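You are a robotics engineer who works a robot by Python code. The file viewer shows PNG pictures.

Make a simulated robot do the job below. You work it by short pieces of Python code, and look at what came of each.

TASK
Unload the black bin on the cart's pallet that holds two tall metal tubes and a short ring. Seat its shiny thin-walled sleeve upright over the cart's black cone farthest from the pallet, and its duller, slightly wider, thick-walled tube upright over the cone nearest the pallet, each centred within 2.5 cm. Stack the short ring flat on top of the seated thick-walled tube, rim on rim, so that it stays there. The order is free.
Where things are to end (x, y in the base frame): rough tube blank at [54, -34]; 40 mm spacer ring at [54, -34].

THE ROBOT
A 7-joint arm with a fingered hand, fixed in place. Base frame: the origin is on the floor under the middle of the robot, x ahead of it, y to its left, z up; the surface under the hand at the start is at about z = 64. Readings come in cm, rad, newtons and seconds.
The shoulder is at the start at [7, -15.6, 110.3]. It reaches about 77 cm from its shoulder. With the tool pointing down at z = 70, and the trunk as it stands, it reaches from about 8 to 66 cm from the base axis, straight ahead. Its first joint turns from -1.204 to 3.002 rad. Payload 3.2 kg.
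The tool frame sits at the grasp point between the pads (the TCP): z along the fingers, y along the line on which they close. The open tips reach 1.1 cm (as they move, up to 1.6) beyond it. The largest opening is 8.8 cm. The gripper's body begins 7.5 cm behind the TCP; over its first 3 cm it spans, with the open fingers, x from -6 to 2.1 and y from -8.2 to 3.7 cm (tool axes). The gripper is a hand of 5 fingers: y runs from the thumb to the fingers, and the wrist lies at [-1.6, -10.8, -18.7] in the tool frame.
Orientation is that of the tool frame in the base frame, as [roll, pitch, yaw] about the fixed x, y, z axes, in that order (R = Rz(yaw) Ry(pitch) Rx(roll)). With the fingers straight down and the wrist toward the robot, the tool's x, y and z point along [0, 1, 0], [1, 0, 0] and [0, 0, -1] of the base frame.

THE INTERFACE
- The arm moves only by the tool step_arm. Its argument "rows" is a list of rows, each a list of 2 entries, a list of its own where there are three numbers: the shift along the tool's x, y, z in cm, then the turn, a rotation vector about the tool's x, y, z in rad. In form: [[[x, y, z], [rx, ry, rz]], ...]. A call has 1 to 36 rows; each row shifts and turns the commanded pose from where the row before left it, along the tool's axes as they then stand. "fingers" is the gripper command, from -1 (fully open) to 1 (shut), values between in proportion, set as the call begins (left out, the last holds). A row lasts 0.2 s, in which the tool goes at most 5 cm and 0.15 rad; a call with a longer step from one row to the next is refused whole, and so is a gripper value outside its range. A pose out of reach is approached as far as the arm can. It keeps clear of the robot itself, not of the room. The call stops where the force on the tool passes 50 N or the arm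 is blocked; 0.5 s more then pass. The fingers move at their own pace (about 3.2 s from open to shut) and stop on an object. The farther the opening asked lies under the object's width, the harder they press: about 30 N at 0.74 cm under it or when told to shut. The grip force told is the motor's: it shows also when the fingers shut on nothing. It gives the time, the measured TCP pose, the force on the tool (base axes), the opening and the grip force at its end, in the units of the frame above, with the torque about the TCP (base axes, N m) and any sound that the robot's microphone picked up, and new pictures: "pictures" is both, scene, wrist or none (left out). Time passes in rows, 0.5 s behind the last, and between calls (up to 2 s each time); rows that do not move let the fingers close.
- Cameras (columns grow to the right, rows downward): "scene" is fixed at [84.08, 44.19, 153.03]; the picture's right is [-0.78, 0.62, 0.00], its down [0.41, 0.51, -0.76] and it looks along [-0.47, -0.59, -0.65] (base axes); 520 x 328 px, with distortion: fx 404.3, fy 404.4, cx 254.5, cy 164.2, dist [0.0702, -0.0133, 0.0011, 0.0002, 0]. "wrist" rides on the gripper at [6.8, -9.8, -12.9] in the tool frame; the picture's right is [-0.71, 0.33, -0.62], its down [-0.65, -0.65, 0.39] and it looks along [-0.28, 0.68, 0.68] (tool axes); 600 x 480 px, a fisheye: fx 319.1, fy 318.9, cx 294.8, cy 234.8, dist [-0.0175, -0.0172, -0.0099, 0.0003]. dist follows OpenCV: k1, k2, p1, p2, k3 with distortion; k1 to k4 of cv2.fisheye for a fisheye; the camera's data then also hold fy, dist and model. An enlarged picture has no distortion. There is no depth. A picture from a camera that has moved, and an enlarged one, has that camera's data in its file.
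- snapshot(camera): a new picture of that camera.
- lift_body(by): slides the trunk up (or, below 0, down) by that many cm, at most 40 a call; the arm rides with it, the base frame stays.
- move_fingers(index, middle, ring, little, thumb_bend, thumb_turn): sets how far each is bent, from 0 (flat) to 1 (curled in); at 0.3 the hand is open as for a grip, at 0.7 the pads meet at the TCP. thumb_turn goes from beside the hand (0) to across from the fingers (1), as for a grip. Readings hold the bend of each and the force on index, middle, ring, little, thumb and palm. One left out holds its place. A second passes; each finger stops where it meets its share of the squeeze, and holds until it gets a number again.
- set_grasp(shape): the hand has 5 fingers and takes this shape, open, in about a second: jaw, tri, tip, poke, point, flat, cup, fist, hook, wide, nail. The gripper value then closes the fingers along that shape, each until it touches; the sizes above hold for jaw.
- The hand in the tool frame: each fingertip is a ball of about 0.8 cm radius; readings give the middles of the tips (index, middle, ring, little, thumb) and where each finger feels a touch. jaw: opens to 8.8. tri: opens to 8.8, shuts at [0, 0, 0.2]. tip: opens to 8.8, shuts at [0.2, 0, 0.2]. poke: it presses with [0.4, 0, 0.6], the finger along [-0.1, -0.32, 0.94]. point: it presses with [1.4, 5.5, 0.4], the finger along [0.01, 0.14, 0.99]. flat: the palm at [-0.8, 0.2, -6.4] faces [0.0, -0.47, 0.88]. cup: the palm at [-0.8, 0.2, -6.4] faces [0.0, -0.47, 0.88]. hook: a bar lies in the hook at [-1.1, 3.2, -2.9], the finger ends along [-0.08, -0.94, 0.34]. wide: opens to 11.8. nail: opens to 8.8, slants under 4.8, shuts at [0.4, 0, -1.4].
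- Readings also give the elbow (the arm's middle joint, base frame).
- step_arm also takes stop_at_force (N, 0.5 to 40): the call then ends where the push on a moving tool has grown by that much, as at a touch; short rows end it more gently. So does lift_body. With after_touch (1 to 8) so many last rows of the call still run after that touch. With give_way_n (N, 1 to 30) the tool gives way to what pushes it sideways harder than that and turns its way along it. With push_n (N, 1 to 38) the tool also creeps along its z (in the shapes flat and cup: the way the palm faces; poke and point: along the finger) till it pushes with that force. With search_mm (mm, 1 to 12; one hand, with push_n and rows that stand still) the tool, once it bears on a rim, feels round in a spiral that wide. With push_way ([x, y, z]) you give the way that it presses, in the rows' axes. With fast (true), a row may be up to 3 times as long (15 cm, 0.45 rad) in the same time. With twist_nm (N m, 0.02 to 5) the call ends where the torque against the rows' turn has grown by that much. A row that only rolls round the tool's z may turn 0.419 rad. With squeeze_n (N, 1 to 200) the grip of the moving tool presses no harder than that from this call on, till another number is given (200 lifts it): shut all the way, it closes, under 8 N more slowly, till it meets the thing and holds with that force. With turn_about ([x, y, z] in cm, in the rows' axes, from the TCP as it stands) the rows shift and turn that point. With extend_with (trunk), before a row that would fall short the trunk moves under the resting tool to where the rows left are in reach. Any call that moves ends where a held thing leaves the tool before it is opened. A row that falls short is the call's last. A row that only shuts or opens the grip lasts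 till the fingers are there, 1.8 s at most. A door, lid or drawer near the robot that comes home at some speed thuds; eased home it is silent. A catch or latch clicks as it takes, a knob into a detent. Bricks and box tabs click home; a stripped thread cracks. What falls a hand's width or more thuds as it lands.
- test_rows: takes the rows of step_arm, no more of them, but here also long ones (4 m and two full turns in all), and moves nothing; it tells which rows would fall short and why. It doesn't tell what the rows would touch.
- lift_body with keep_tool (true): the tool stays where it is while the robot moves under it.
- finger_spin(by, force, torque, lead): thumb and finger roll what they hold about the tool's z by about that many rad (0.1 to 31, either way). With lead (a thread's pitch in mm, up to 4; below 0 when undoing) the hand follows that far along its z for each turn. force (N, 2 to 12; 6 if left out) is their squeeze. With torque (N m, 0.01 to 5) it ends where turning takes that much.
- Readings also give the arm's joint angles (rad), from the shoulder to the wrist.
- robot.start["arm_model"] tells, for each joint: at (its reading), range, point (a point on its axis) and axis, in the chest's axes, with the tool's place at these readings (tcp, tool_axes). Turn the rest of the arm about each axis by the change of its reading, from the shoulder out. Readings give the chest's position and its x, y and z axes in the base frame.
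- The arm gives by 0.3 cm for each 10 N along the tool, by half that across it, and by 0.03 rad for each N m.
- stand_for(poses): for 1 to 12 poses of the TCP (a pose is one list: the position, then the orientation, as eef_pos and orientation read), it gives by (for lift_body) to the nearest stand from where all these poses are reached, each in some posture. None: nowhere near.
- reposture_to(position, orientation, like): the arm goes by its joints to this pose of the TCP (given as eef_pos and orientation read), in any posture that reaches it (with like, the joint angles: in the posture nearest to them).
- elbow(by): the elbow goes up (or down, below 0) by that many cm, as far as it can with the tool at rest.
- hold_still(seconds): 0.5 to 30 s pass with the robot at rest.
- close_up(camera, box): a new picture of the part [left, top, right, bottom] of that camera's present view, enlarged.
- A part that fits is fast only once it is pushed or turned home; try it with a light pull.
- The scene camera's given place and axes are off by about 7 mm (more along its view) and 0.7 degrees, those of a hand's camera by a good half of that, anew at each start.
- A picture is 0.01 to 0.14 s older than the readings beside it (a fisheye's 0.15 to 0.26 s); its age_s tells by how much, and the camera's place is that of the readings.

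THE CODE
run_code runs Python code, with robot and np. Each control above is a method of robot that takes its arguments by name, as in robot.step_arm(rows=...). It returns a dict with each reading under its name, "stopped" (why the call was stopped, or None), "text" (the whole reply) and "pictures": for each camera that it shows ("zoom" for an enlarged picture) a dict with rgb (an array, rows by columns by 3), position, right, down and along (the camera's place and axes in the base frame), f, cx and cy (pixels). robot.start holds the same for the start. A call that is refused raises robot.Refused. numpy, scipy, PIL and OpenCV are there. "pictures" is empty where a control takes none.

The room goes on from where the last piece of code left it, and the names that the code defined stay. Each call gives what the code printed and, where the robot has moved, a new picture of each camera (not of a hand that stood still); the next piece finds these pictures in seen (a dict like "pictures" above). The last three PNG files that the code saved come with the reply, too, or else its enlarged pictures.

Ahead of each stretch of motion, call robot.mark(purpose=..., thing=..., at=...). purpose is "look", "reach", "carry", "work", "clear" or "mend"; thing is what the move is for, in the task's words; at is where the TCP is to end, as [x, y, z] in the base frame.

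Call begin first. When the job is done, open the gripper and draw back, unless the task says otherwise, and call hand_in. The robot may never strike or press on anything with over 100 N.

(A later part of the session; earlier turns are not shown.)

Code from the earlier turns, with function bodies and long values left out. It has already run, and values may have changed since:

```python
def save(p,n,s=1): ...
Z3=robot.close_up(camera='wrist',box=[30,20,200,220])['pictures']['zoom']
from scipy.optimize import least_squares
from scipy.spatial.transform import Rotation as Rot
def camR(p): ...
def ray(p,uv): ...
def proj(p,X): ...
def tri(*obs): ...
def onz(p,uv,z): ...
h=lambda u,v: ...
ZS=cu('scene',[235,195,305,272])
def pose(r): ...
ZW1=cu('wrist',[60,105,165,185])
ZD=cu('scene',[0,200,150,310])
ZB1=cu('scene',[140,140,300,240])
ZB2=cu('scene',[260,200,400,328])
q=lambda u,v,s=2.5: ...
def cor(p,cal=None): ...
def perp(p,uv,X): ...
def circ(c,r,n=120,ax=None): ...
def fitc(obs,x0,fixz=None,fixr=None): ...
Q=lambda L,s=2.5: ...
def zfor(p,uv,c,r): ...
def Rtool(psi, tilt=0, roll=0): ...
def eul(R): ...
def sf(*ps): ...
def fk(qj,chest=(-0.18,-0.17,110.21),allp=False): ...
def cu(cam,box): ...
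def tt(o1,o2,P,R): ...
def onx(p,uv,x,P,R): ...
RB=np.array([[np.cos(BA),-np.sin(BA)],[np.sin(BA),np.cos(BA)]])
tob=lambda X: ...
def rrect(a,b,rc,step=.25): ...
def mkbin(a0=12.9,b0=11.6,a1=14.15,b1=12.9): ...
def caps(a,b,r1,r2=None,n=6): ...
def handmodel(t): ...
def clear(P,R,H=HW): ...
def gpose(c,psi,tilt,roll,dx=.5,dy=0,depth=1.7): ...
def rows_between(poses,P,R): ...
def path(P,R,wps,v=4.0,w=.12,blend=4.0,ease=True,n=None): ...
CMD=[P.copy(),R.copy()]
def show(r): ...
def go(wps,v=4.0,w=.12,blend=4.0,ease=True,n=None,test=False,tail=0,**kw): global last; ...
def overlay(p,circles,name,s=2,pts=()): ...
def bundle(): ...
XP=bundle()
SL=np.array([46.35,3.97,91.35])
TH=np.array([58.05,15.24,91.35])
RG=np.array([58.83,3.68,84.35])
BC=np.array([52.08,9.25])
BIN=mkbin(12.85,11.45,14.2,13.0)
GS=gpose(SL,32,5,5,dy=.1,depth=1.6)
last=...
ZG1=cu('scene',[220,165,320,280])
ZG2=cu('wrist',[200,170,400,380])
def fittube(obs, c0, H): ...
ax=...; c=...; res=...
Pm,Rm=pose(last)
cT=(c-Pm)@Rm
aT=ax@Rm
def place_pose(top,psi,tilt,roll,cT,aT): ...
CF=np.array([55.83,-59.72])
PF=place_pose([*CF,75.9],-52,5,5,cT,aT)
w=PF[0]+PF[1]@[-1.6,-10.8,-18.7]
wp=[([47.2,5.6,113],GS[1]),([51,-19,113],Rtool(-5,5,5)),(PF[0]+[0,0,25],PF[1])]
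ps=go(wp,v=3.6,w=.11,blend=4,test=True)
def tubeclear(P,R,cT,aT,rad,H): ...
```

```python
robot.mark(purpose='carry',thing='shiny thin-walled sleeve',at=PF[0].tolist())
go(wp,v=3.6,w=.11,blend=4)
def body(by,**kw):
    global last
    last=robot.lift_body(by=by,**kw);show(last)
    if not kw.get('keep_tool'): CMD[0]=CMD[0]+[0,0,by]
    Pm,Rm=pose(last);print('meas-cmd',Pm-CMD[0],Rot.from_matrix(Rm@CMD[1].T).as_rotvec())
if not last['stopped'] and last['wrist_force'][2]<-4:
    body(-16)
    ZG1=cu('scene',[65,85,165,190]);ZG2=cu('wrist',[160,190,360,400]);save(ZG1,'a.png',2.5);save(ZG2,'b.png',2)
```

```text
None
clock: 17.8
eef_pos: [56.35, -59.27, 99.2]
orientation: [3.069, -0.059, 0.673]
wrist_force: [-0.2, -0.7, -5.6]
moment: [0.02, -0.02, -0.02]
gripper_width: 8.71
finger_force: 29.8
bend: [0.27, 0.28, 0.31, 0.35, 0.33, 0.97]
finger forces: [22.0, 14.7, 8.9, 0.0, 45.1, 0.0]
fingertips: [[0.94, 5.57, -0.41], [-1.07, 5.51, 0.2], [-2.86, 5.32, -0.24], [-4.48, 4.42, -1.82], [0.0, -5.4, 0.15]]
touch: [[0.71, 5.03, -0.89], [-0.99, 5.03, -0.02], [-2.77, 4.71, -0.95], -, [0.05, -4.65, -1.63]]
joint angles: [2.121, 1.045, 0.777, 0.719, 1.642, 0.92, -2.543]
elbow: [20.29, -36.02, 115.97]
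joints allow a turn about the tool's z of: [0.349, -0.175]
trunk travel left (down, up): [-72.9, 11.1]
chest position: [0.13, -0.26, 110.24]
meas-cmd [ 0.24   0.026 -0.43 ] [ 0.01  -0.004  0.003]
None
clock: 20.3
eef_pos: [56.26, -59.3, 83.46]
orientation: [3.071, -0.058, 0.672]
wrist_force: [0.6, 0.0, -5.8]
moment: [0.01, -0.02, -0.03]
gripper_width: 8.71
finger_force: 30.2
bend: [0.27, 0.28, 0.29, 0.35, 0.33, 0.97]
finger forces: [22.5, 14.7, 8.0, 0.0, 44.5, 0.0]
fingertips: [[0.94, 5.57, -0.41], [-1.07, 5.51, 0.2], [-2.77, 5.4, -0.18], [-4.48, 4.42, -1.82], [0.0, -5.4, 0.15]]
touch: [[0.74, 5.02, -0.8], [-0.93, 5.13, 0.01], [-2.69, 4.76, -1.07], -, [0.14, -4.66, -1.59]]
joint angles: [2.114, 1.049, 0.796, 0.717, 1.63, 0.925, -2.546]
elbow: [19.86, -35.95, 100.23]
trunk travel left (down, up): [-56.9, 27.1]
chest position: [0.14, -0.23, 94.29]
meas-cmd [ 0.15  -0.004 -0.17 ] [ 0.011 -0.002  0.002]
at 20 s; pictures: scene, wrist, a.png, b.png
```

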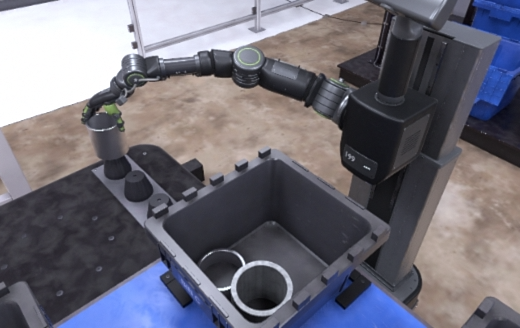

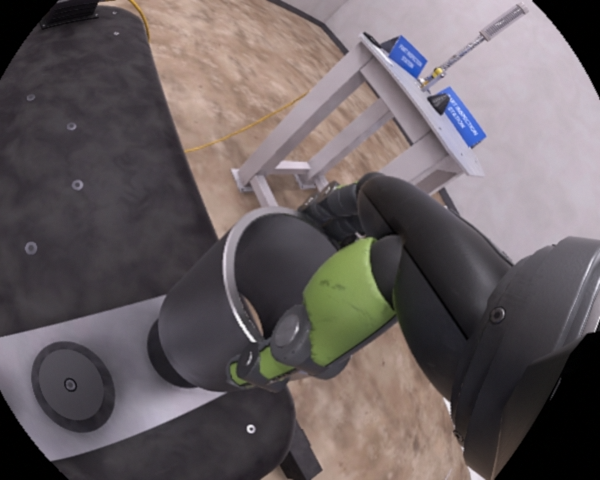

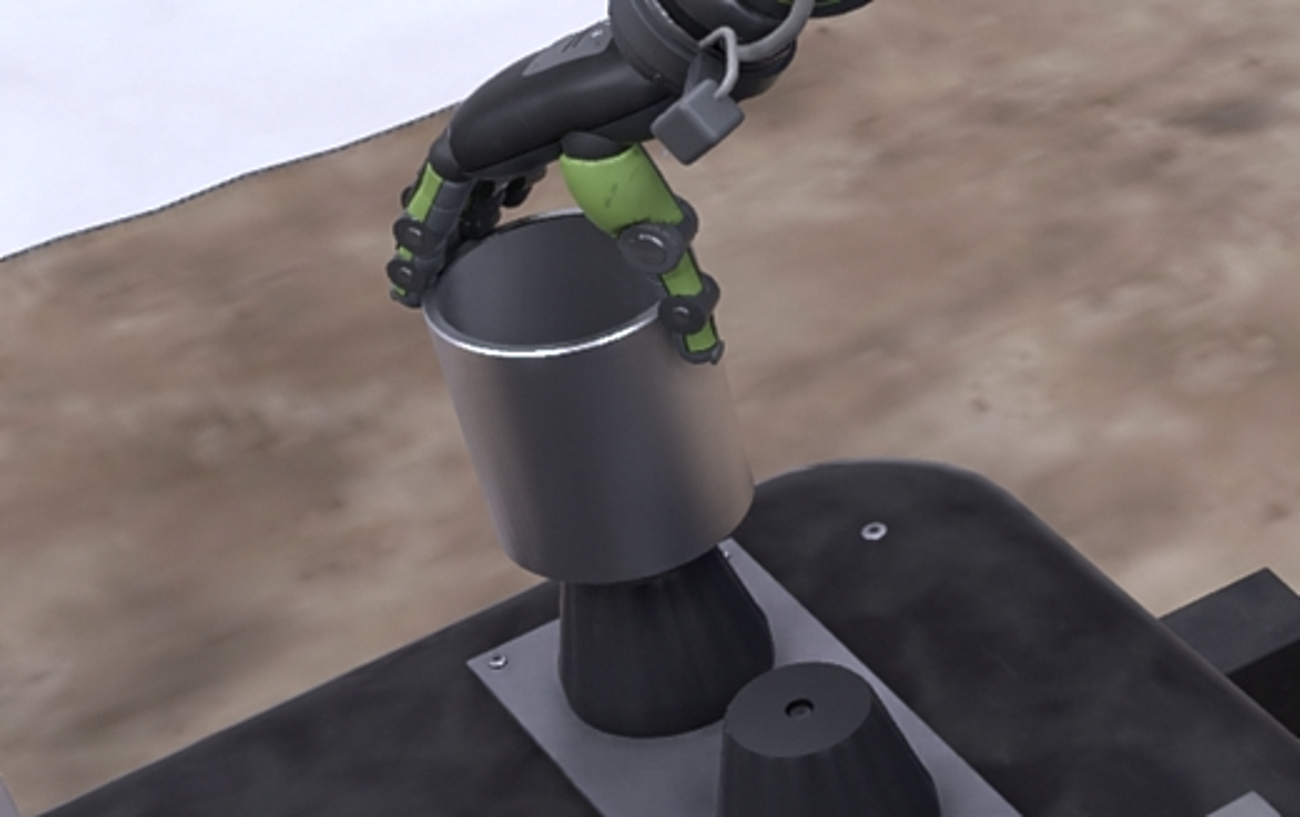

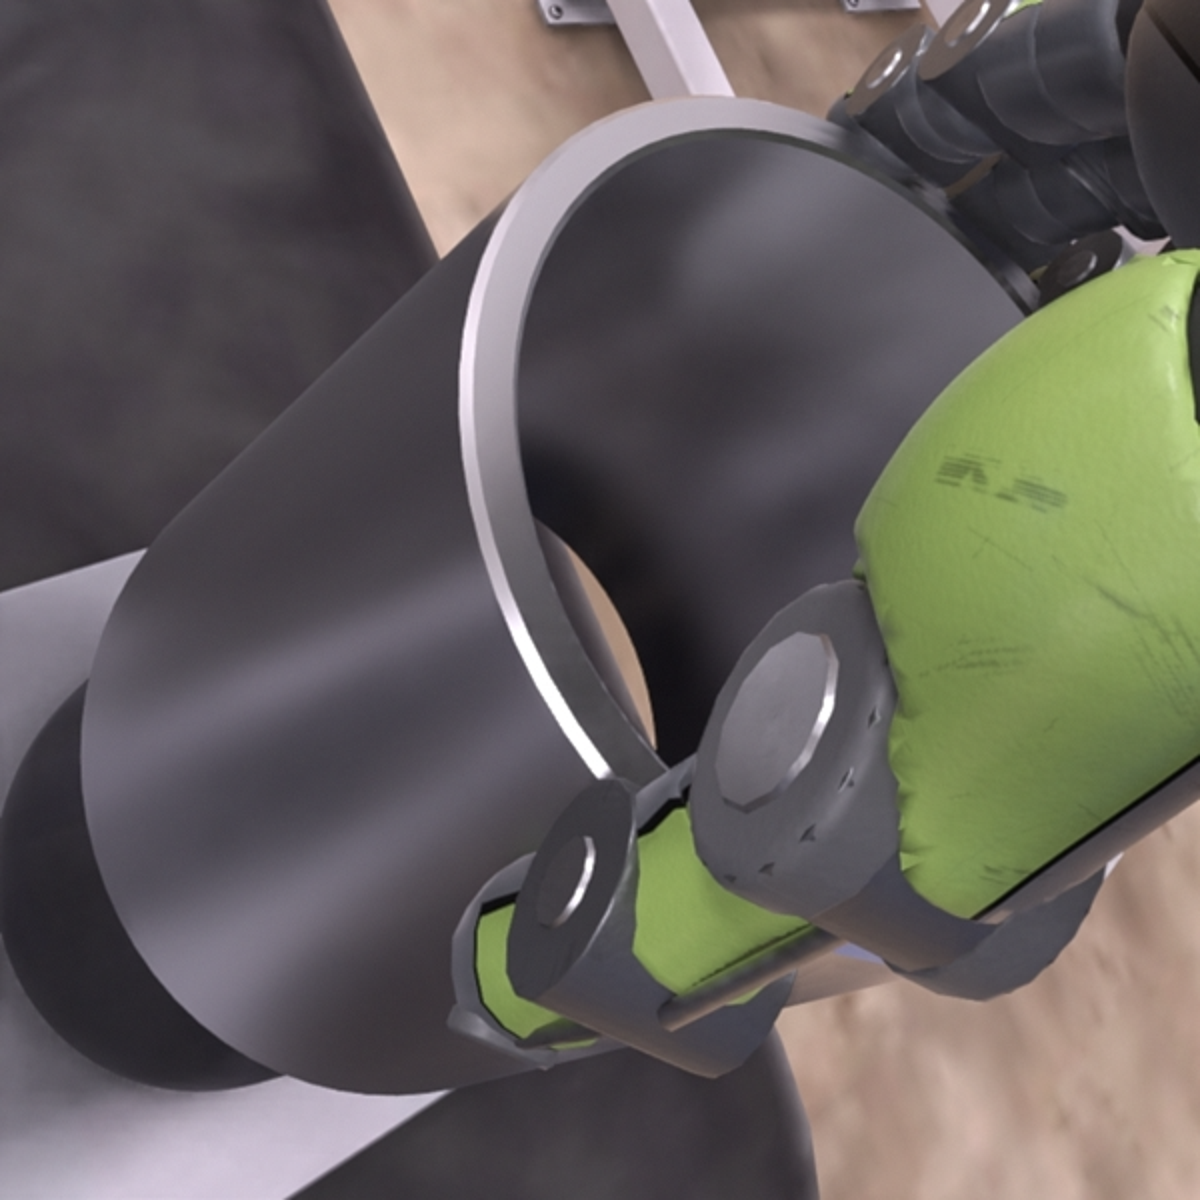

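```python
W2=dict(seen['wrist']);W2['cam']='w'
c,ax,res=fittube([(ZG2,Q([(735,138),(518,390),(1026,316),(667,766)],2),4.4,.1),(ZG2,Q([(705,96),(458,400),(596,778)],2),5,.1),(ZG2,Q([(537,520),(656,748),(610,598)],2),4.4,10.9),(ZG2,Q([(80,760),(395,1095),(285,1076),(112,610)],2),5,10.9),
 (ZG1,Q([(424,300),(525,357),(570,209)]),5,.1),(ZG1,Q([(600,583),(720,542),(548,577)]),5,10.9)],[55.8,-59.7,84.7],11)
print(c,ax,res,'bottom',c-11*ax)
print('cone base',fitc([(ZG2,Q([(205,1090),(85,682),(1,835),(40,990),(280,1077)],2)),(ZG1,Q([(558,665),(645,738),(775,645),(580,715)]))],[55.8,-59.7,65,4.2]))
print('mid cone',tri((cor(W2),(70.5,384.5)),(cor(ZG1),q(798,708))),'screw',tri((cor(W2),(251,428.5)),(cor(ZG1),q(874,531))),XP['scrC'])
Pm,Rm=pose(last);print((c-Pm)@Rm,ax@Rm)
```

```text
[ 56.007 -59.761  84.594] [-0.005 -0.012  1.   ] [ 0.024 -0.034  0.073 -0.032  0.011 -0.003 -0.005 -0.008 -0.002  0.027  0.02  -0.022  0.006  0.008 -0.342  0.054 -0.071 -0.011  0.264 -0.186] bottom [ 56.066 -59.625  73.595]
cone base (array([ 56.109, -60.233,  64.51 ,   4.307]), 0.213)
mid cone (array([ 55.27, -46.83,  71.28]), array([0.15, 0.15])) screw (array([ 44.71, -63.74,  63.74]), array([0.23, 0.23])) [ 44.689 -63.075  64.253]
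[-0.418  0.284 -1.143] [ 0.046  0.077 -0.996]
at 20 s; pictures: none, as the robot has not moved
```

```python
wc=[(ZG2,Q([(205,1090),(85,682),(1,835),(40,990),(280,1077)],2))];sc=[(ZG1,Q([(558,665),(645,738),(775,645),(580,715)]))]
for z in (64.3,64.6,64.9,65.2): print(z,fitc(wc,[55.8,-59.7,65,4.2],fixz=z),fitc(sc,[55.8,-59.7,65,4.2],fixz=z))
for z in (73.3,73.6,73.9): print(fitc([(ZG1,Q([(600,583),(720,542),(548,577),(754,490),(505,545)]))],[56,-59.6,73.7,5],fixz=z))
ZM=cu('wrist',[25,335,120,438]);save(ZM,'a.png',2)
for k,uv in (('scrC',(251,428.5)),): print(onz(cor(W2),uv,XP[k][2]),XP[k])
print(onz(cor(W2),(70.5,384.5),71.38),(XP['coneN']+XP['coneF'])/2)
print(onz(cor(W2),[(30.5,248),(77.5,185),(71.5,126.5),(31,97)],64.12));print(onz(cor(ZD),Q([(769,137),(517,129),(259,264),(124,486)]),64.12))
```

```text
64.3 (array([ 56.168, -60.463,  64.3  ,   4.404]), 0.039) (array([ 55.748, -60.514,  64.3  ,   4.505]), 0.148)
64.6 (array([ 56.149, -60.339,  64.6  ,   4.363]), 0.038) (array([ 55.844, -60.159,  64.6  ,   4.489]), 0.148)
64.9 (array([ 56.13 , -60.215,  64.9  ,   4.322]), 0.038) (array([ 55.94 , -59.805,  64.9  ,   4.474]), 0.147)
65.2 (array([ 56.112, -60.091,  65.2  ,   4.281]), 0.038) (array([ 56.035, -59.451,  65.2  ,   4.459]), 0.147)
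(array([ 55.592, -59.924,  73.3  ,   4.936]), 0.019)
(array([ 55.7  , -59.532,  73.6  ,   4.918]), 0.019)
(array([ 55.807, -59.14 ,  73.9  ,   4.899]), 0.019)
[[ 45.083 -63.511  64.253]] [ 44.689 -63.075  64.253]
[[ 55.409 -46.881  71.38 ]] [ 55.146 -46.533  71.381]
[[ 70.046 -45.678  64.12 ]
 [ 77.517 -52.369  64.12 ]
 [ 87.478 -51.79   64.12 ]
 [ 94.25  -44.338  64.12 ]]
[[ 69.667 -45.494  64.12 ]
 [ 77.137 -52.055  64.12 ]
 [ 86.988 -51.383  64.12 ]
 [ 93.643 -44.074  64.12 ]]
at 20 s; pictures: a.png
```

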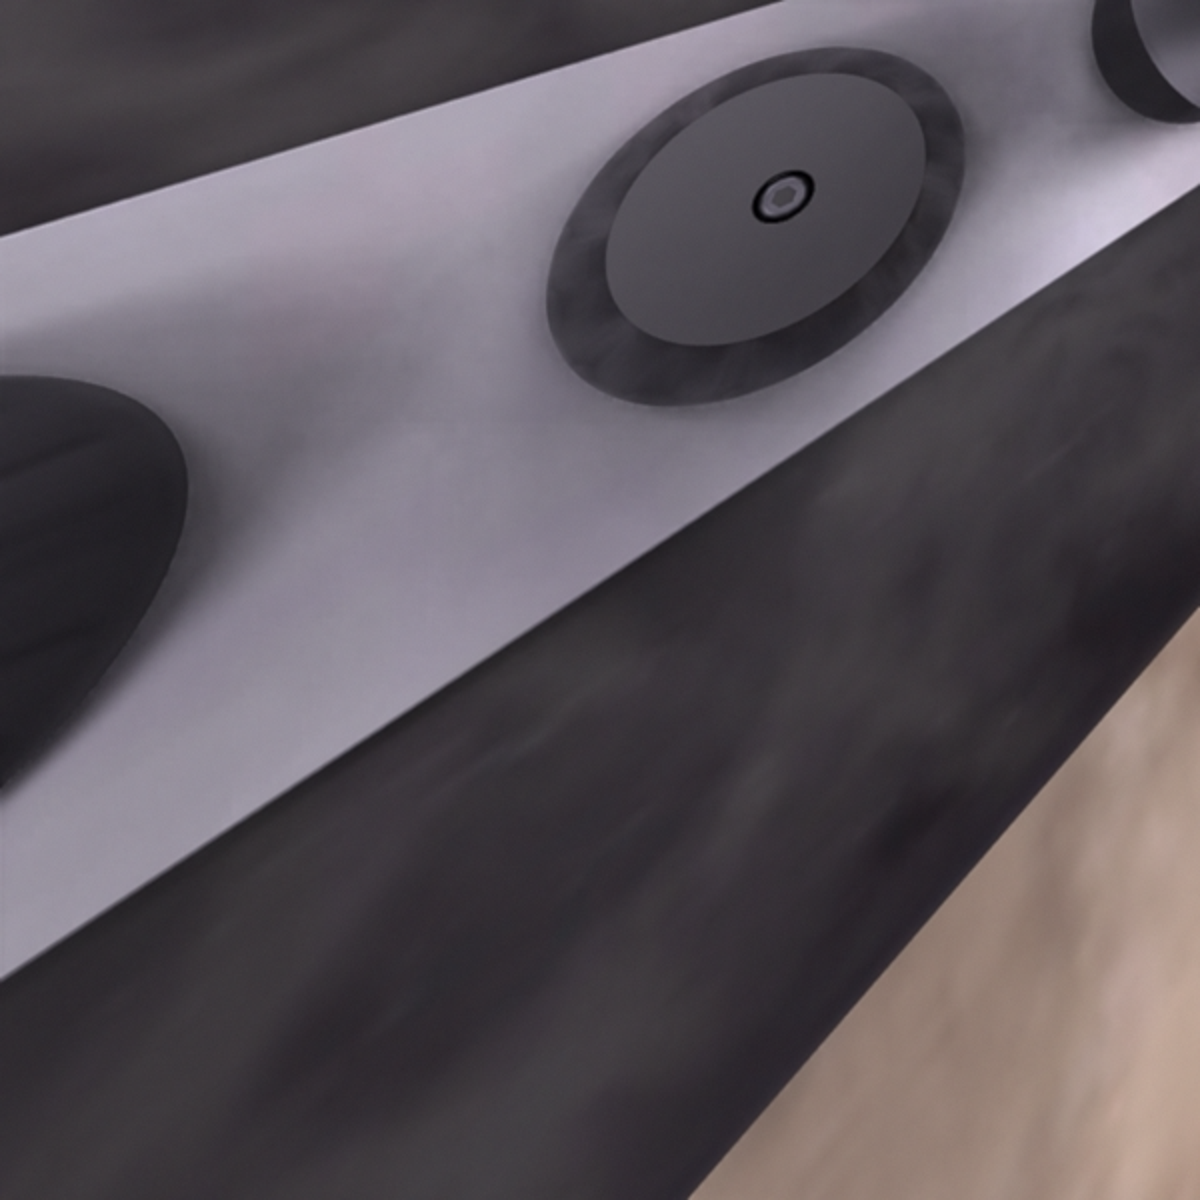

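```python
Rn=Rot.from_rotvec(np.cross(ax,[0,0,1])).as_matrix()@CMD[1]
bT=(c-11*ax-Pm)@Rm
p1=CMD[0]+CMD[1]@bT-Rn@bT+[.05,-.52,0]
robot.mark(purpose='carry',thing='shiny thin-walled sleeve',at=(p1-[0,0,8.7]).tolist())
wp=[(p1-[0,0,2],Rn),(p1-[0,0,9.3],Rn)]
go(wp,v=1.0,blend=1,test=True)
go(wp,v=1.0,blend=1,stop_at_force=8,give_way_n=4)
ZG1=cu('scene',[65,105,165,200]);ZG2=cu('wrist',[150,190,360,410]);save(ZG1,'a.png',2.5);save(ZG2,'b.png',2)
```

```text
13 every row is in reach
fingertips at the last pose, as now bent (base frame): [[60.4, -63.4, 74.9], [59.0, -64.6, 74.2], [57.5, -65.6, 74.5], [55.4, -65.8, 76.0], [53.1, -55.4, 73.5]]
None
clock: 24.6
eef_pos: [56.21, -59.74, 74.24]
orientation: [3.061, -0.045, 0.675]
wrist_force: [0.1, -1.5, -1.4]
moment: [0.1, 0.04, 0.04]
gripper_width: 8.65
finger_force: 29.9
bend: [0.26, 0.27, 0.29, 0.35, 0.34, 0.97]
finger forces: [20.3, 14.2, 5.9, 0.0, 40.1, 0.0]
fingertips: [[0.91, 5.66, -0.44], [-0.95, 5.73, 0.27], [-2.79, 5.42, -0.31], [-4.48, 4.42, -1.82], [0.09, -5.32, 0.11]]
touch: [[0.84, 5.13, -0.78], [-1.04, 5.24, -0.96], [-2.68, 4.74, -0.99], -, [0.07, -4.64, -1.64]]
joint angles: [1.904, 1.061, 0.771, 0.738, 1.648, 0.721, -2.445]
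elbow: [20.6, -36.01, 97.07]
joints allow a turn about the tool's z of: [0.524, -0.175]
trunk travel left (down, up): [-56.9, 27.1]
chest position: [0.1, -0.23, 94.29]
meas-cmd [-0.003 -0.045 -0.083] [ 0.007 -0.004  0.005]
at 25 s; pictures: scene, wrist, a.png, b.png
```

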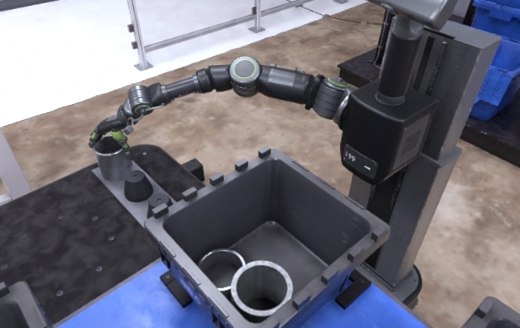

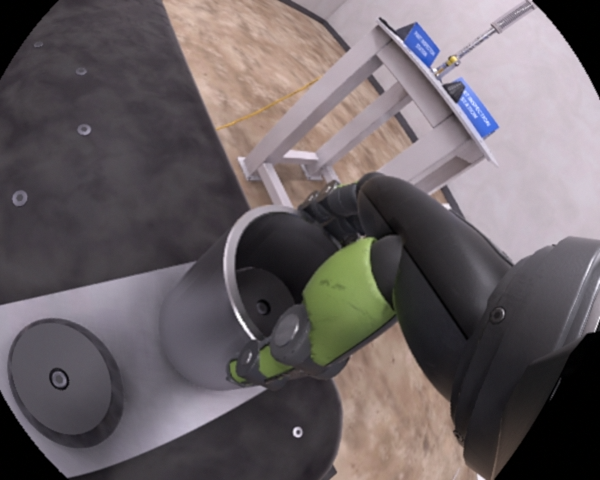

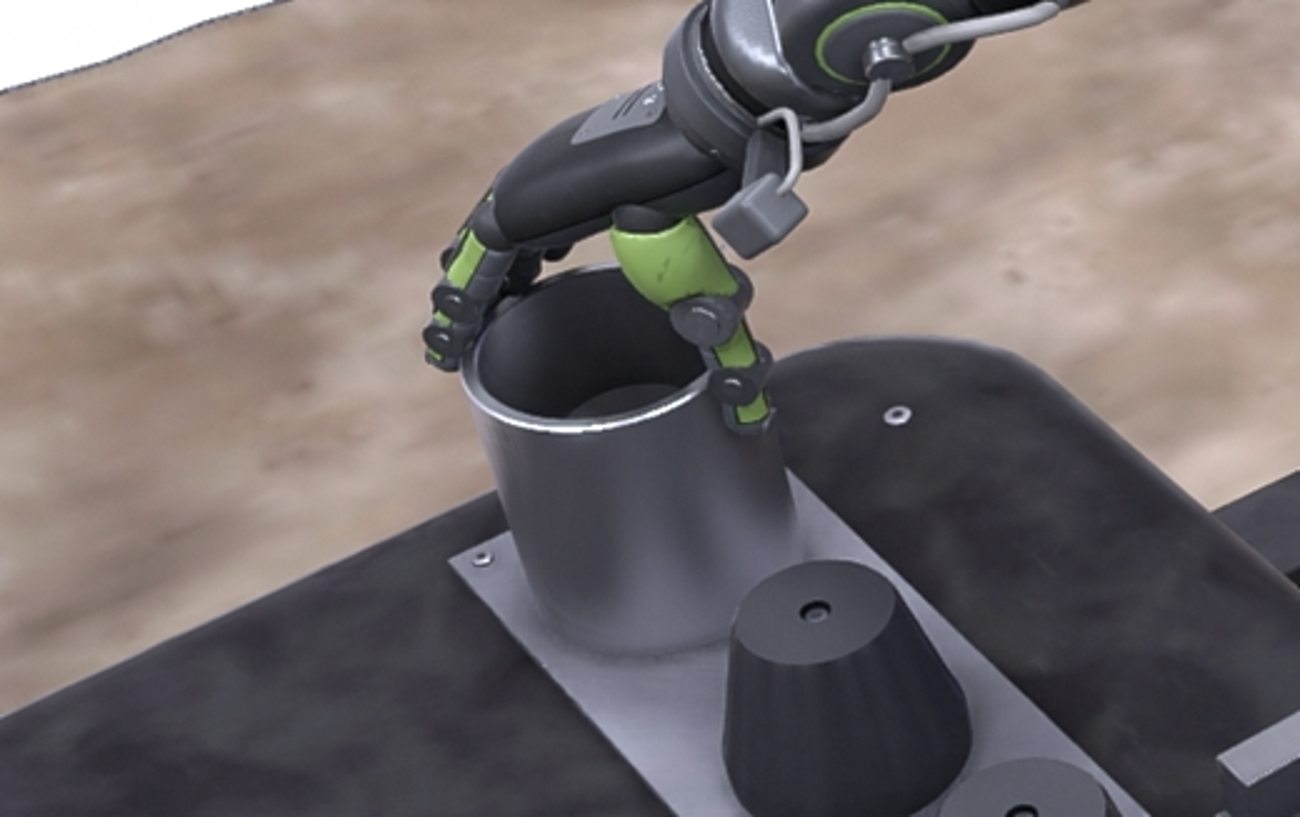

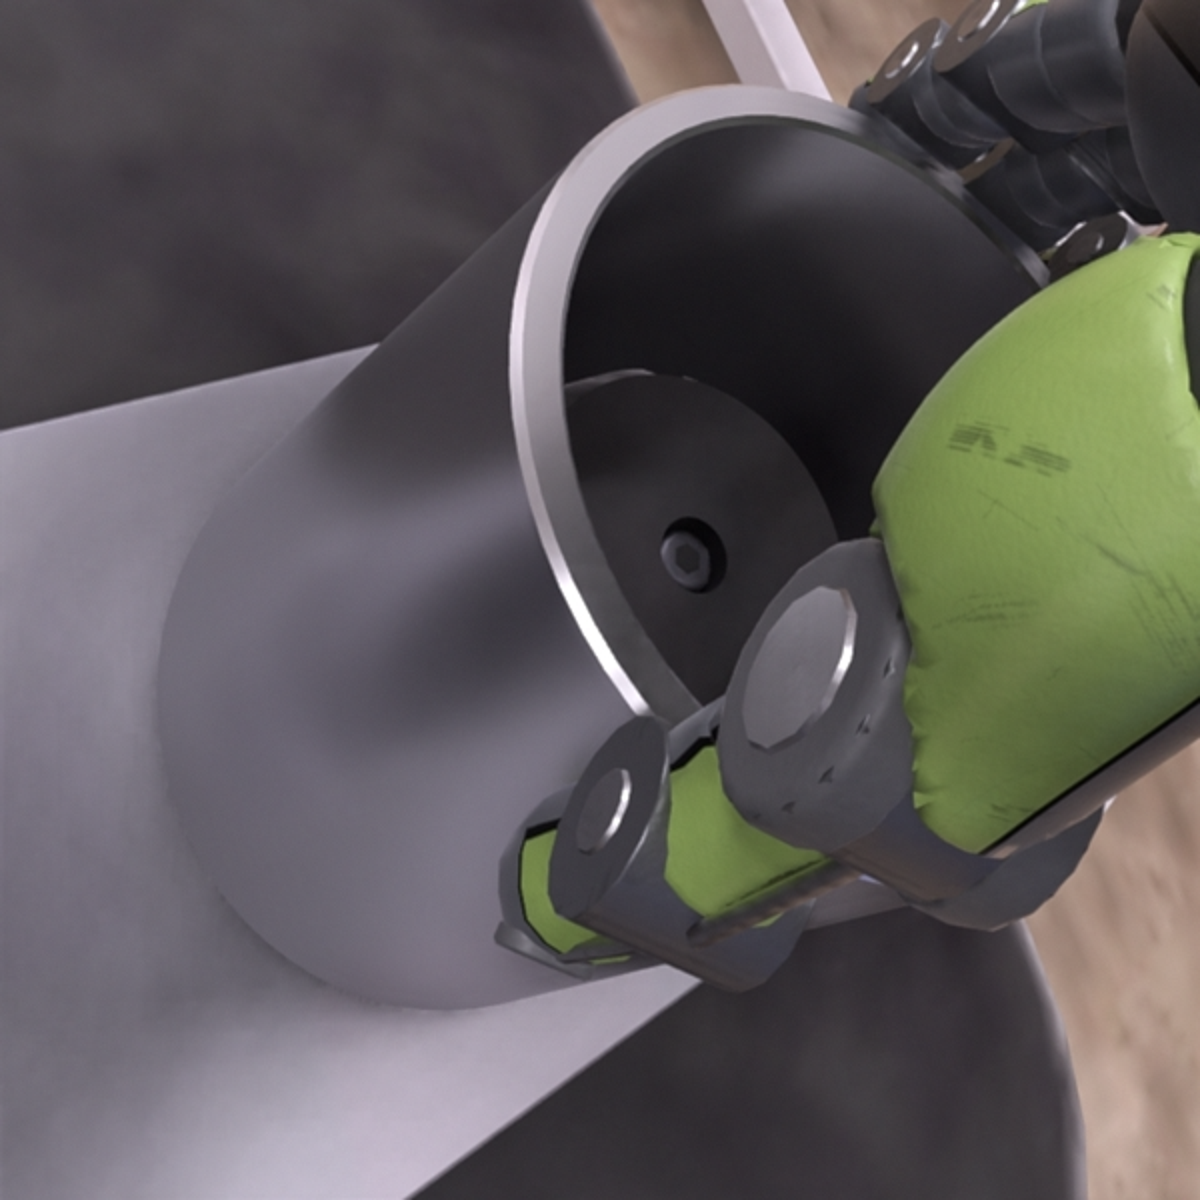

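```python
W3=dict(seen['wrist']);W3['cam']='w'
print('mid cone by wrist views',tri((cor(W2),(70.5,384.5)),(cor(W3),(59.5,378.5)),(cor(ZG1),q(815,611))),onz(cor(W3),(59.5,378.5),71.4),onz(cor(ZG2),h(693,554),71.4))
robot.mark(purpose='clear',thing='shiny thin-walled sleeve',at=(CMD[0]+[0,0,23]).tolist())
last=robot.step_arm(rows=[[[0,0,0],[0,0,0]]],fingers=-1);show(last)
if last['gripper_width']>11.2 and max(last['finger forces'])<1:
    body(23)
tob=lambda X:(np.atleast_2d(X)[:,:2]-BC)@RB
print(tob(onz(cor(ZB1),Q([(600,400),(1295,262),(270,810)]),97.97)),tob(onz(cor(ZB2),Q([(720,10),(640,425),(290,722),(10,655)]),97.97)))
print(tob(onz(cor(ZS),Q([(200,560),(390,435),(905,440),(1275,742)]),80.35)),tob(onz(cor(ZW1),Q([(765,315),(900,425)],2),80.35)),tob(onz(cor(Z3),Q([(430,940),(620,888)],2),80.35)),tob(TH),tob(RG))
HW=handmodel(last['fingertips'])
for psi in (-30,-25,-20,-15):
    g=gpose(TH,psi,2,5,dy=-.05,depth=1.5);w=g[0]+g[1]@[-1.6,-10.8,-18.7]
    t=np.array(last['fingertips'])@g[1].T+g[0]-TH
    print(psi,clear(*g,HW),np.hypot(w[0]-6.95,w[1]+15.55),w[2],np.hypot(t[:,0],t[:,1]),t[:,2])
```

```text
mid cone by wrist views (array([ 55.26, -46.78,  71.27]), array([0.19, 0.05, 0.16])) [[ 55.242 -46.729  71.4  ]] [[ 55.91  -59.808  71.4  ]]
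None
clock: 27.5
eef_pos: [56.21, -59.48, 74.25]
orientation: [3.06, -0.044, 0.674]
wrist_force: [0.7, -0.2, 0.9]
mean force: [0.06, -0.18, -0.72]
moment: [-0.03, -0.01, 0.0]
gripper_width: 11.73
finger_force: 0.0
bend: [0.19, 0.2, 0.18, 0.06, 0.0, 0.96]
finger forces: [0.1, 0.1, 0.1, 0.0, 0.0, 0.1]
fingertips: [[0.9, 6.45, -1.1], [-0.99, 6.72, -0.6], [-2.83, 6.76, -1.04], [-4.92, 6.01, -3.11], [-0.11, -6.66, -0.38]]
joint angles: [1.909, 1.063, 0.768, 0.745, 1.642, 0.721, -2.44]
elbow: [20.6, -36.01, 97.07]
joints allow a turn about the tool's z of: [0.524, -0.175]
trunk travel left (down, up): [-56.9, 27.1]
chest position: [0.1, -0.2, 94.28]
None
clock: 30.9
eef_pos: [56.42, -59.58, 97.21]
orientation: [3.06, -0.044, 0.674]
wrist_force: [0.2, 0.3, 0.2]
moment: [0.02, 0.0, -0.04]
gripper_width: 11.74
finger_force: 0.0
bend: [0.19, 0.2, 0.18, 0.06, 0.0, 0.96]
finger forces: [0.1, 0.1, 0.0, 0.1, 0.1, 0.1]
fingertips: [[0.9, 6.45, -1.1], [-0.99, 6.72, -0.6], [-2.83, 6.76, -1.04], [-4.92, 6.01, -3.11], [-0.11, -6.66, -0.38]]
joint angles: [1.92, 1.052, 0.742, 0.737, 1.669, 0.719, -2.449]
elbow: [20.62, -36.26, 120.12]
trunk travel left (down, up): [-79.9, 4.1]
chest position: [0.05, -0.34, 117.03]
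meas-cmd [ 0.207  0.115 -0.113] [ 0.006 -0.003  0.004]
[[  1.688 -13.247]
 [-14.496  -5.674]
 [ 14.457  -7.953]] [[-14.277   5.195]
 [ -1.437  13.158]
 [ 10.74   13.168]
 [ 14.484   7.632]]
[[  0.554 -11.411]
 [ -4.579 -11.309]
 [-12.788  -3.921]
 [-12.855   6.382]] [[12.935  3.286]
 [13.044  0.04 ]] [[-6.547 11.708]
 [ 3.114 11.611]] [[6.211 5.74 ]] [[ 6.516 -5.842]]
-30 {'idx': 0.5, 'mid': 1.2, 'rng': 2.2, 'lit': 4.3, 'thumb': 1.7, 'palm': 3.5, 'wring': 3.3, 'wrist': 4.0, 'cam': 2.6} 52.45095603454771 107.95121386369614 [6.487 6.67  7.1   7.497 6.728] [-0.101 -0.754 -0.475  1.377 -1.364]
-25 {'idx': 0.4, 'mid': 0.9, 'rng': 1.8, 'lit': 3.7, 'thumb': 2.2, 'palm': 3.9, 'wring': 3.8, 'wrist': 4.6, 'cam': 2.7} 51.61243858773202 107.95121386369613 [6.487 6.67  7.1   7.497 6.728] [-0.101 -0.754 -0.475  1.377 -1.364]
-20 {'idx': 0.2, 'mid': 0.6, 'rng': 1.3, 'lit': 3.1, 'thumb': 2.7, 'palm': 4.3, 'wring': 4.4, 'wrist': 5.2, 'cam': 2.5} 50.83758737499965 107.95121386369614 [6.487 6.67  7.1   7.497 6.728] [-0.101 -0.754 -0.475  1.377 -1.364]
-15 {'idx': 0.2, 'mid': 0.4, 'rng': 0.9, 'lit': 2.5, 'thumb': 3.2, 'palm': 4.7, 'wring': 4.9, 'wrist': 5.9, 'cam': 2.5} 50.13538037080703 107.95121386369614 [6.487 6.67  7.1   7.497 6.728] [-0.101 -0.754 -0.475  1.377 -1.364]
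at 31 s; pictures: scene, wrist
```

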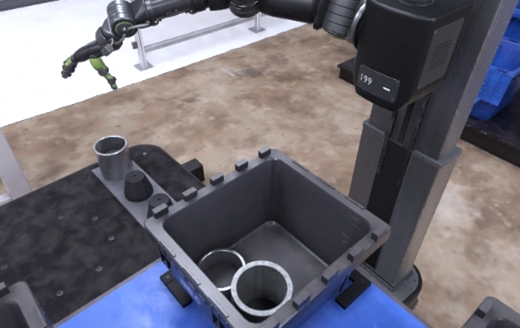

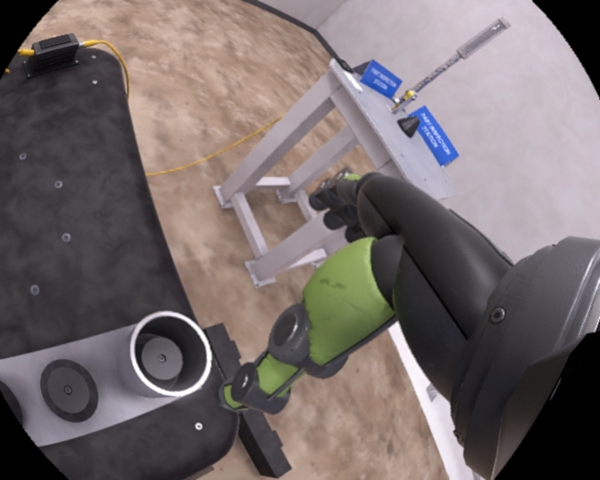

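```python
BIN=mkbin(12.9,11.5,14.3,13.1)
GT=gpose(TH,-24,1,4,dy=0,depth=1.7)
wp=[([54,-22,105],Rtool(-30,2,4)),(GT[0]+[-.3,0,15.5],GT[1]),(GT[0]+[0,0,4.2],GT[1])]
print(robot.test_rows(rows=rows_between(wp+[GT,(GT[0]+[-1.5,-1.5,23.5],GT[1])],*CMD))['text'])
ps=go(wp,v=4.5,blend=4.5,test=True)
cl=[min(clear(*p,HW).values()) for p in ps];print(cl,clear(*GT,HW))
if min(cl)>=.4:
    robot.mark(purpose='reach',thing='thick-walled tube',at=GT[0].tolist())
    go(wp,v=4.5,blend=4.5)
    ZA1=cu('wrist',[170,170,380,400]);ZA3=cu('scene',[195,225,315,325])
    P1,R1=pose(last);tips1=np.array(last['fingertips'])@R1.T+P1
    cs=[(TH-[0,0,.1],4.4),(TH-[0,0,.1],5.4)]
    overlay(ZA1,cs,'a.png',2,tips1);overlay(ZA3,cs,'c.png',2.5,tips1)
```

```text
every row is in reach
fingertips at the last pose, as now bent (base frame): [[63.1, 12.4, 114.6], [62.5, 10.6, 114.0], [61.8, 8.9, 114.4], [60.2, 7.2, 116.2], [50.7, 17.0, 113.6]]
23 every row is in reach
fingertips at the last pose, as now bent (base frame): [[64.7, 14.0, 95.4], [64.2, 12.2, 94.7], [63.4, 10.5, 95.1], [61.8, 8.8, 96.9], [52.3, 18.6, 94.3]]
[39.0, 37.2, 34.6, 31.2, 28.0, 25.1, 22.5, 20.5, 17.5, 14.0, 10.3, 6.9, 4.9, 5.0, 5.4, 5.9, 7.7, 7.4, 6.0, 3.0, 1.0, 0.8, 0.7] {'idx': 0.3, 'mid': 0.8, 'rng': 1.7, 'lit': 3.5, 'thumb': 2.4, 'palm': 4.0, 'wring': 3.9, 'wrist': 4.6, 'cam': 2.5}
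None
clock: 36.7
eef_pos: [58.48, 15.95, 94.08]
orientation: [3.12, -0.072, 1.147]
wrist_force: [0.2, -1.0, 0.1]
moment: [0.02, 0.0, 0.02]
gripper_width: 11.74
finger_force: 0.1
bend: [0.19, 0.2, 0.18, 0.06, 0.0, 0.96]
finger forces: [0.2, 0.0, 0.1, 0.0, 0.0, 0.0]
fingertips: [[0.9, 6.45, -1.1], [-0.99, 6.72, -0.6], [-2.83, 6.76, -1.04], [-4.92, 6.01, -3.11], [-0.11, -6.66, -0.38]]
joint angles: [1.777, -0.3, 1.007, 0.881, 1.433, 1.185, -1.408]
elbow: [29.75, -5.83, 120.76]
joints allow a turn about the tool's z of: [0.0, -1.222]
trunk travel left (down, up): [-79.9, 4.1]
chest position: [0.07, -0.03, 117.35]
meas-cmd [0.227 0.253 0.23 ] [ 0.    -0.005 -0.006]
at 37 s; pictures: scene, wrist, a.png, c.png
```

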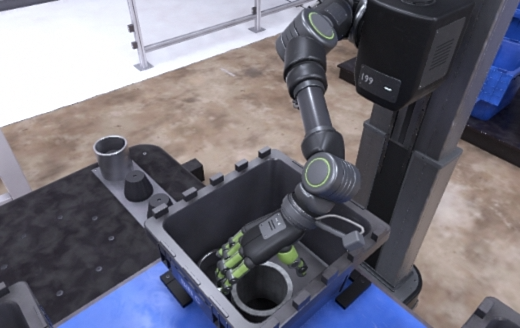

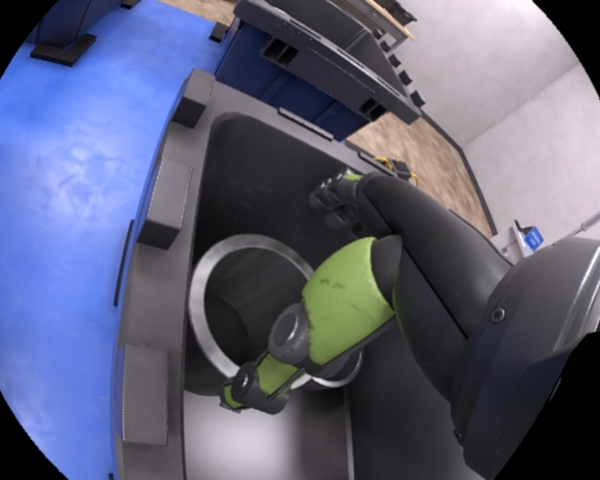

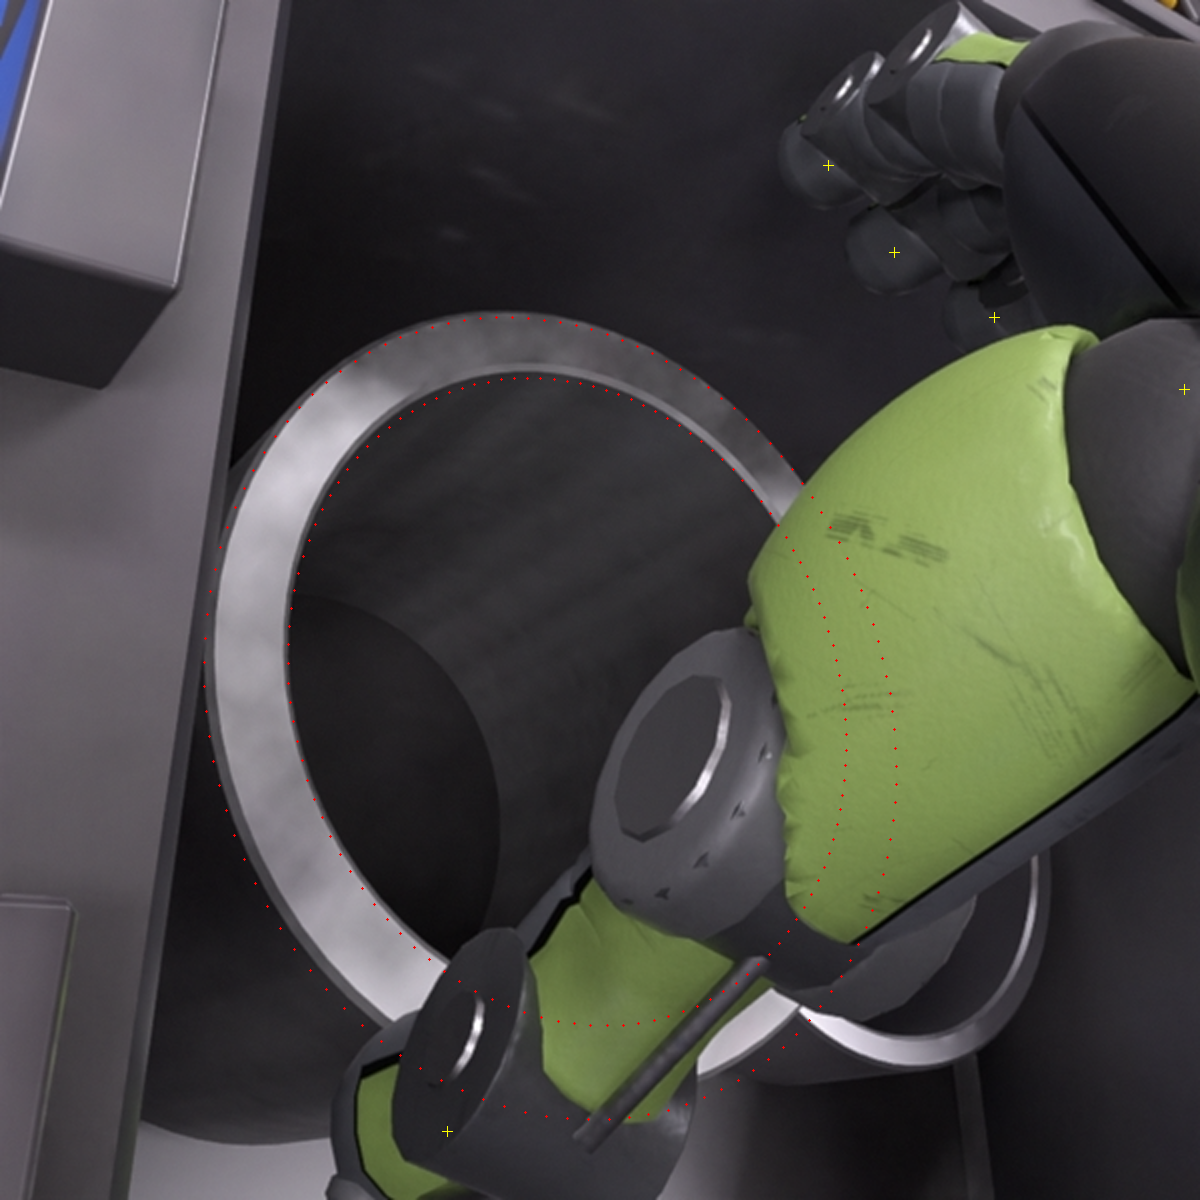

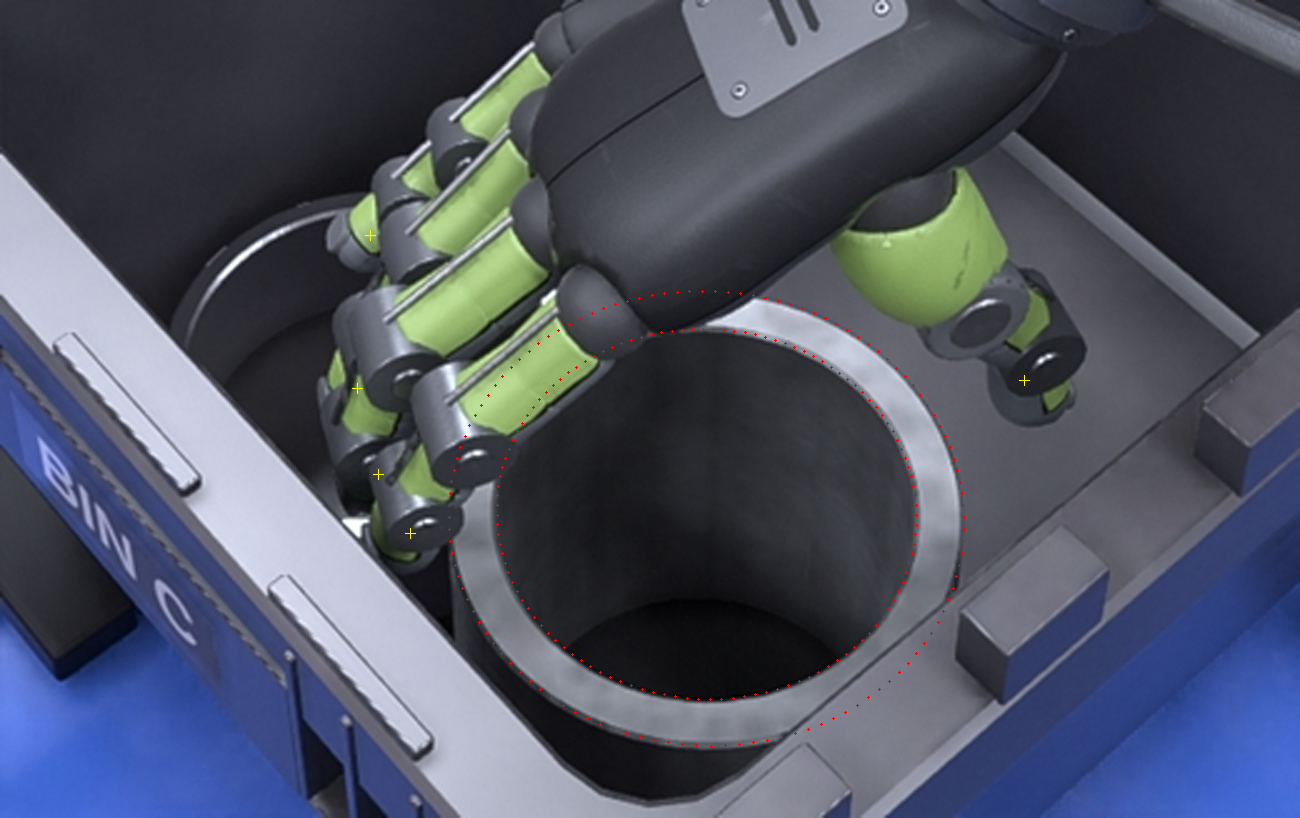

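```python
print(fitc([(ZA1,Q([(520,373),(290,650),(778,527),(452,962),(345,848)],2))],[58,15.2,91.3,4.4],fixr=4.4))
robot.mark(purpose='reach',thing='thick-walled tube',at=GT[0].tolist())
go([(GT[0]+[-.12,-.18,3],GT[1]),(GT[0]+[-.12,-.18,-.3],GT[1])],v=1.2,blend=.6,stop_at_force=6)
if not last['stopped']:
    last=robot.step_arm(rows=[[[0,0,0],[0,0,0]]]*3,fingers=1);show(last)
```

```text
(array([58.248, 15.167, 91.036,  4.4  ]), 0.007)
None
clock: 39.0
eef_pos: [58.3, 15.57, 89.66]
orientation: [3.122, -0.072, 1.147]
wrist_force: [0.1, 0.1, 0.0]
moment: [0.01, -0.01, -0.02]
gripper_width: 11.74
finger_force: 0.0
bend: [0.19, 0.2, 0.18, 0.06, 0.0, 0.96]
finger forces: [0.2, 0.0, 0.0, 0.1, 0.0, 0.1]
fingertips: [[0.9, 6.45, -1.1], [-0.99, 6.72, -0.6], [-2.83, 6.76, -1.04], [-4.92, 6.01, -3.11], [-0.11, -6.66, -0.38]]
joint angles: [1.682, -0.325, 0.948, 0.843, 1.388, 1.129, -1.363]
elbow: [29.93, -5.64, 118.14]
joints allow a turn about the tool's z of: [0.0, -1.047]
trunk travel left (down, up): [-79.9, 4.1]
chest position: [0.08, -0.02, 117.35]
meas-cmd [0.167 0.053 0.31 ] [ 0.001 -0.003 -0.006]
None
clock: 40.8
eef_pos: [58.27, 15.55, 89.79]
orientation: [3.132, -0.075, 1.15]
wrist_force: [0.6, 0.5, 3.6]
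mean force: [0.71, -0.15, 1.82]
moment: [0.21, 0.46, 0.08]
gripper_width: 10.27
finger_force: 30.1
bend: [0.27, 0.26, 0.26, 0.28, 0.0, 0.97]
finger forces: [19.3, 10.6, 6.5, 0.0, 36.7, 0.0]
fingertips: [[0.89, 5.6, -0.58], [-1.01, 5.9, -0.13], [-2.81, 5.86, -0.56], [-4.6, 4.8, -2.08], [0.05, -5.89, -0.18]]
touch: [[0.8, 5.18, -1.38], [-0.98, 5.34, -0.09], [-2.73, 4.92, -1.7], -, [-0.08, -5.37, -0.18]]
joint angles: [1.684, -0.319, 0.956, 0.841, 1.398, 1.131, -1.375]
elbow: [29.95, -5.34, 118.23]
joints allow a turn about the tool's z of: [0.0, -1.047]
trunk travel left (down, up): [-79.9, 4.1]
chest position: [0.02, -0.04, 117.35]
at 41 s; pictures: scene, wrist
```

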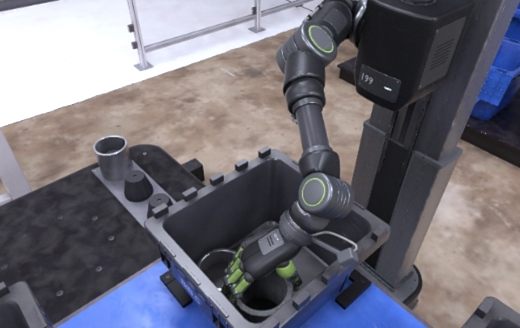

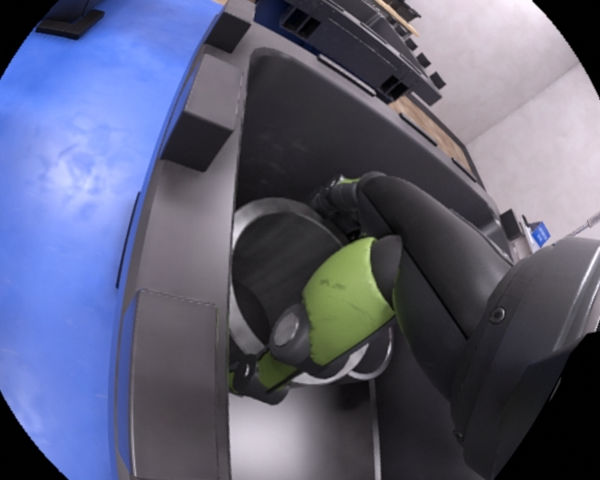

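```python
robot.mark(purpose='carry',thing='thick-walled tube',at=[54.7,-33.0,74.1])
CMD[:]=pose(last)
go([(CMD[0]+[0,0,1.2],GT[1]),(CMD[0]+[-.9,-.45,4.5],GT[1])],v=.9,blend=.8)
ZG1=cu('scene',[200,215,320,320]);ZG2=cu('wrist',[165,185,385,405]);save(ZG1,'a.png',2.5);save(ZG2,'b.png',2)
```

```text
None
clock: 43.6
eef_pos: [57.33, 15.29, 93.96]
orientation: [3.117, -0.068, 1.152]
wrist_force: [-0.2, 0.1, -9.6]
moment: [0.01, -0.01, 0.0]
gripper_width: 10.1
finger_force: 29.9
bend: [0.25, 0.25, 0.26, 0.29, 0.0, 0.97]
finger forces: [20.8, 12.8, 5.9, 0.0, 40.3, 0.0]
fingertips: [[0.94, 5.88, -0.73], [-0.95, 6.04, -0.12], [-2.81, 5.86, -0.56], [-4.6, 4.8, -2.08], [0.01, -5.67, -0.05]]
touch: [[0.9, 5.36, -1.42], [-0.87, 5.5, -0.12], [-2.69, 4.98, -1.63], -, [-0.03, -5.17, -0.42]]
joint angles: [1.822, -0.25, 1.005, 1.014, 1.417, 1.192, -1.34]
elbow: [30.18, -7.15, 121.59]
joints allow a turn about the tool's z of: [0.175, -1.222]
trunk travel left (down, up): [-79.9, 4.1]
chest position: [0.29, 0.01, 117.32]
meas-cmd [-0.04  0.19 -0.33] [-0.005 -0.006 -0.002]
at 44 s; pictures: scene, wrist, a.png, b.png
```

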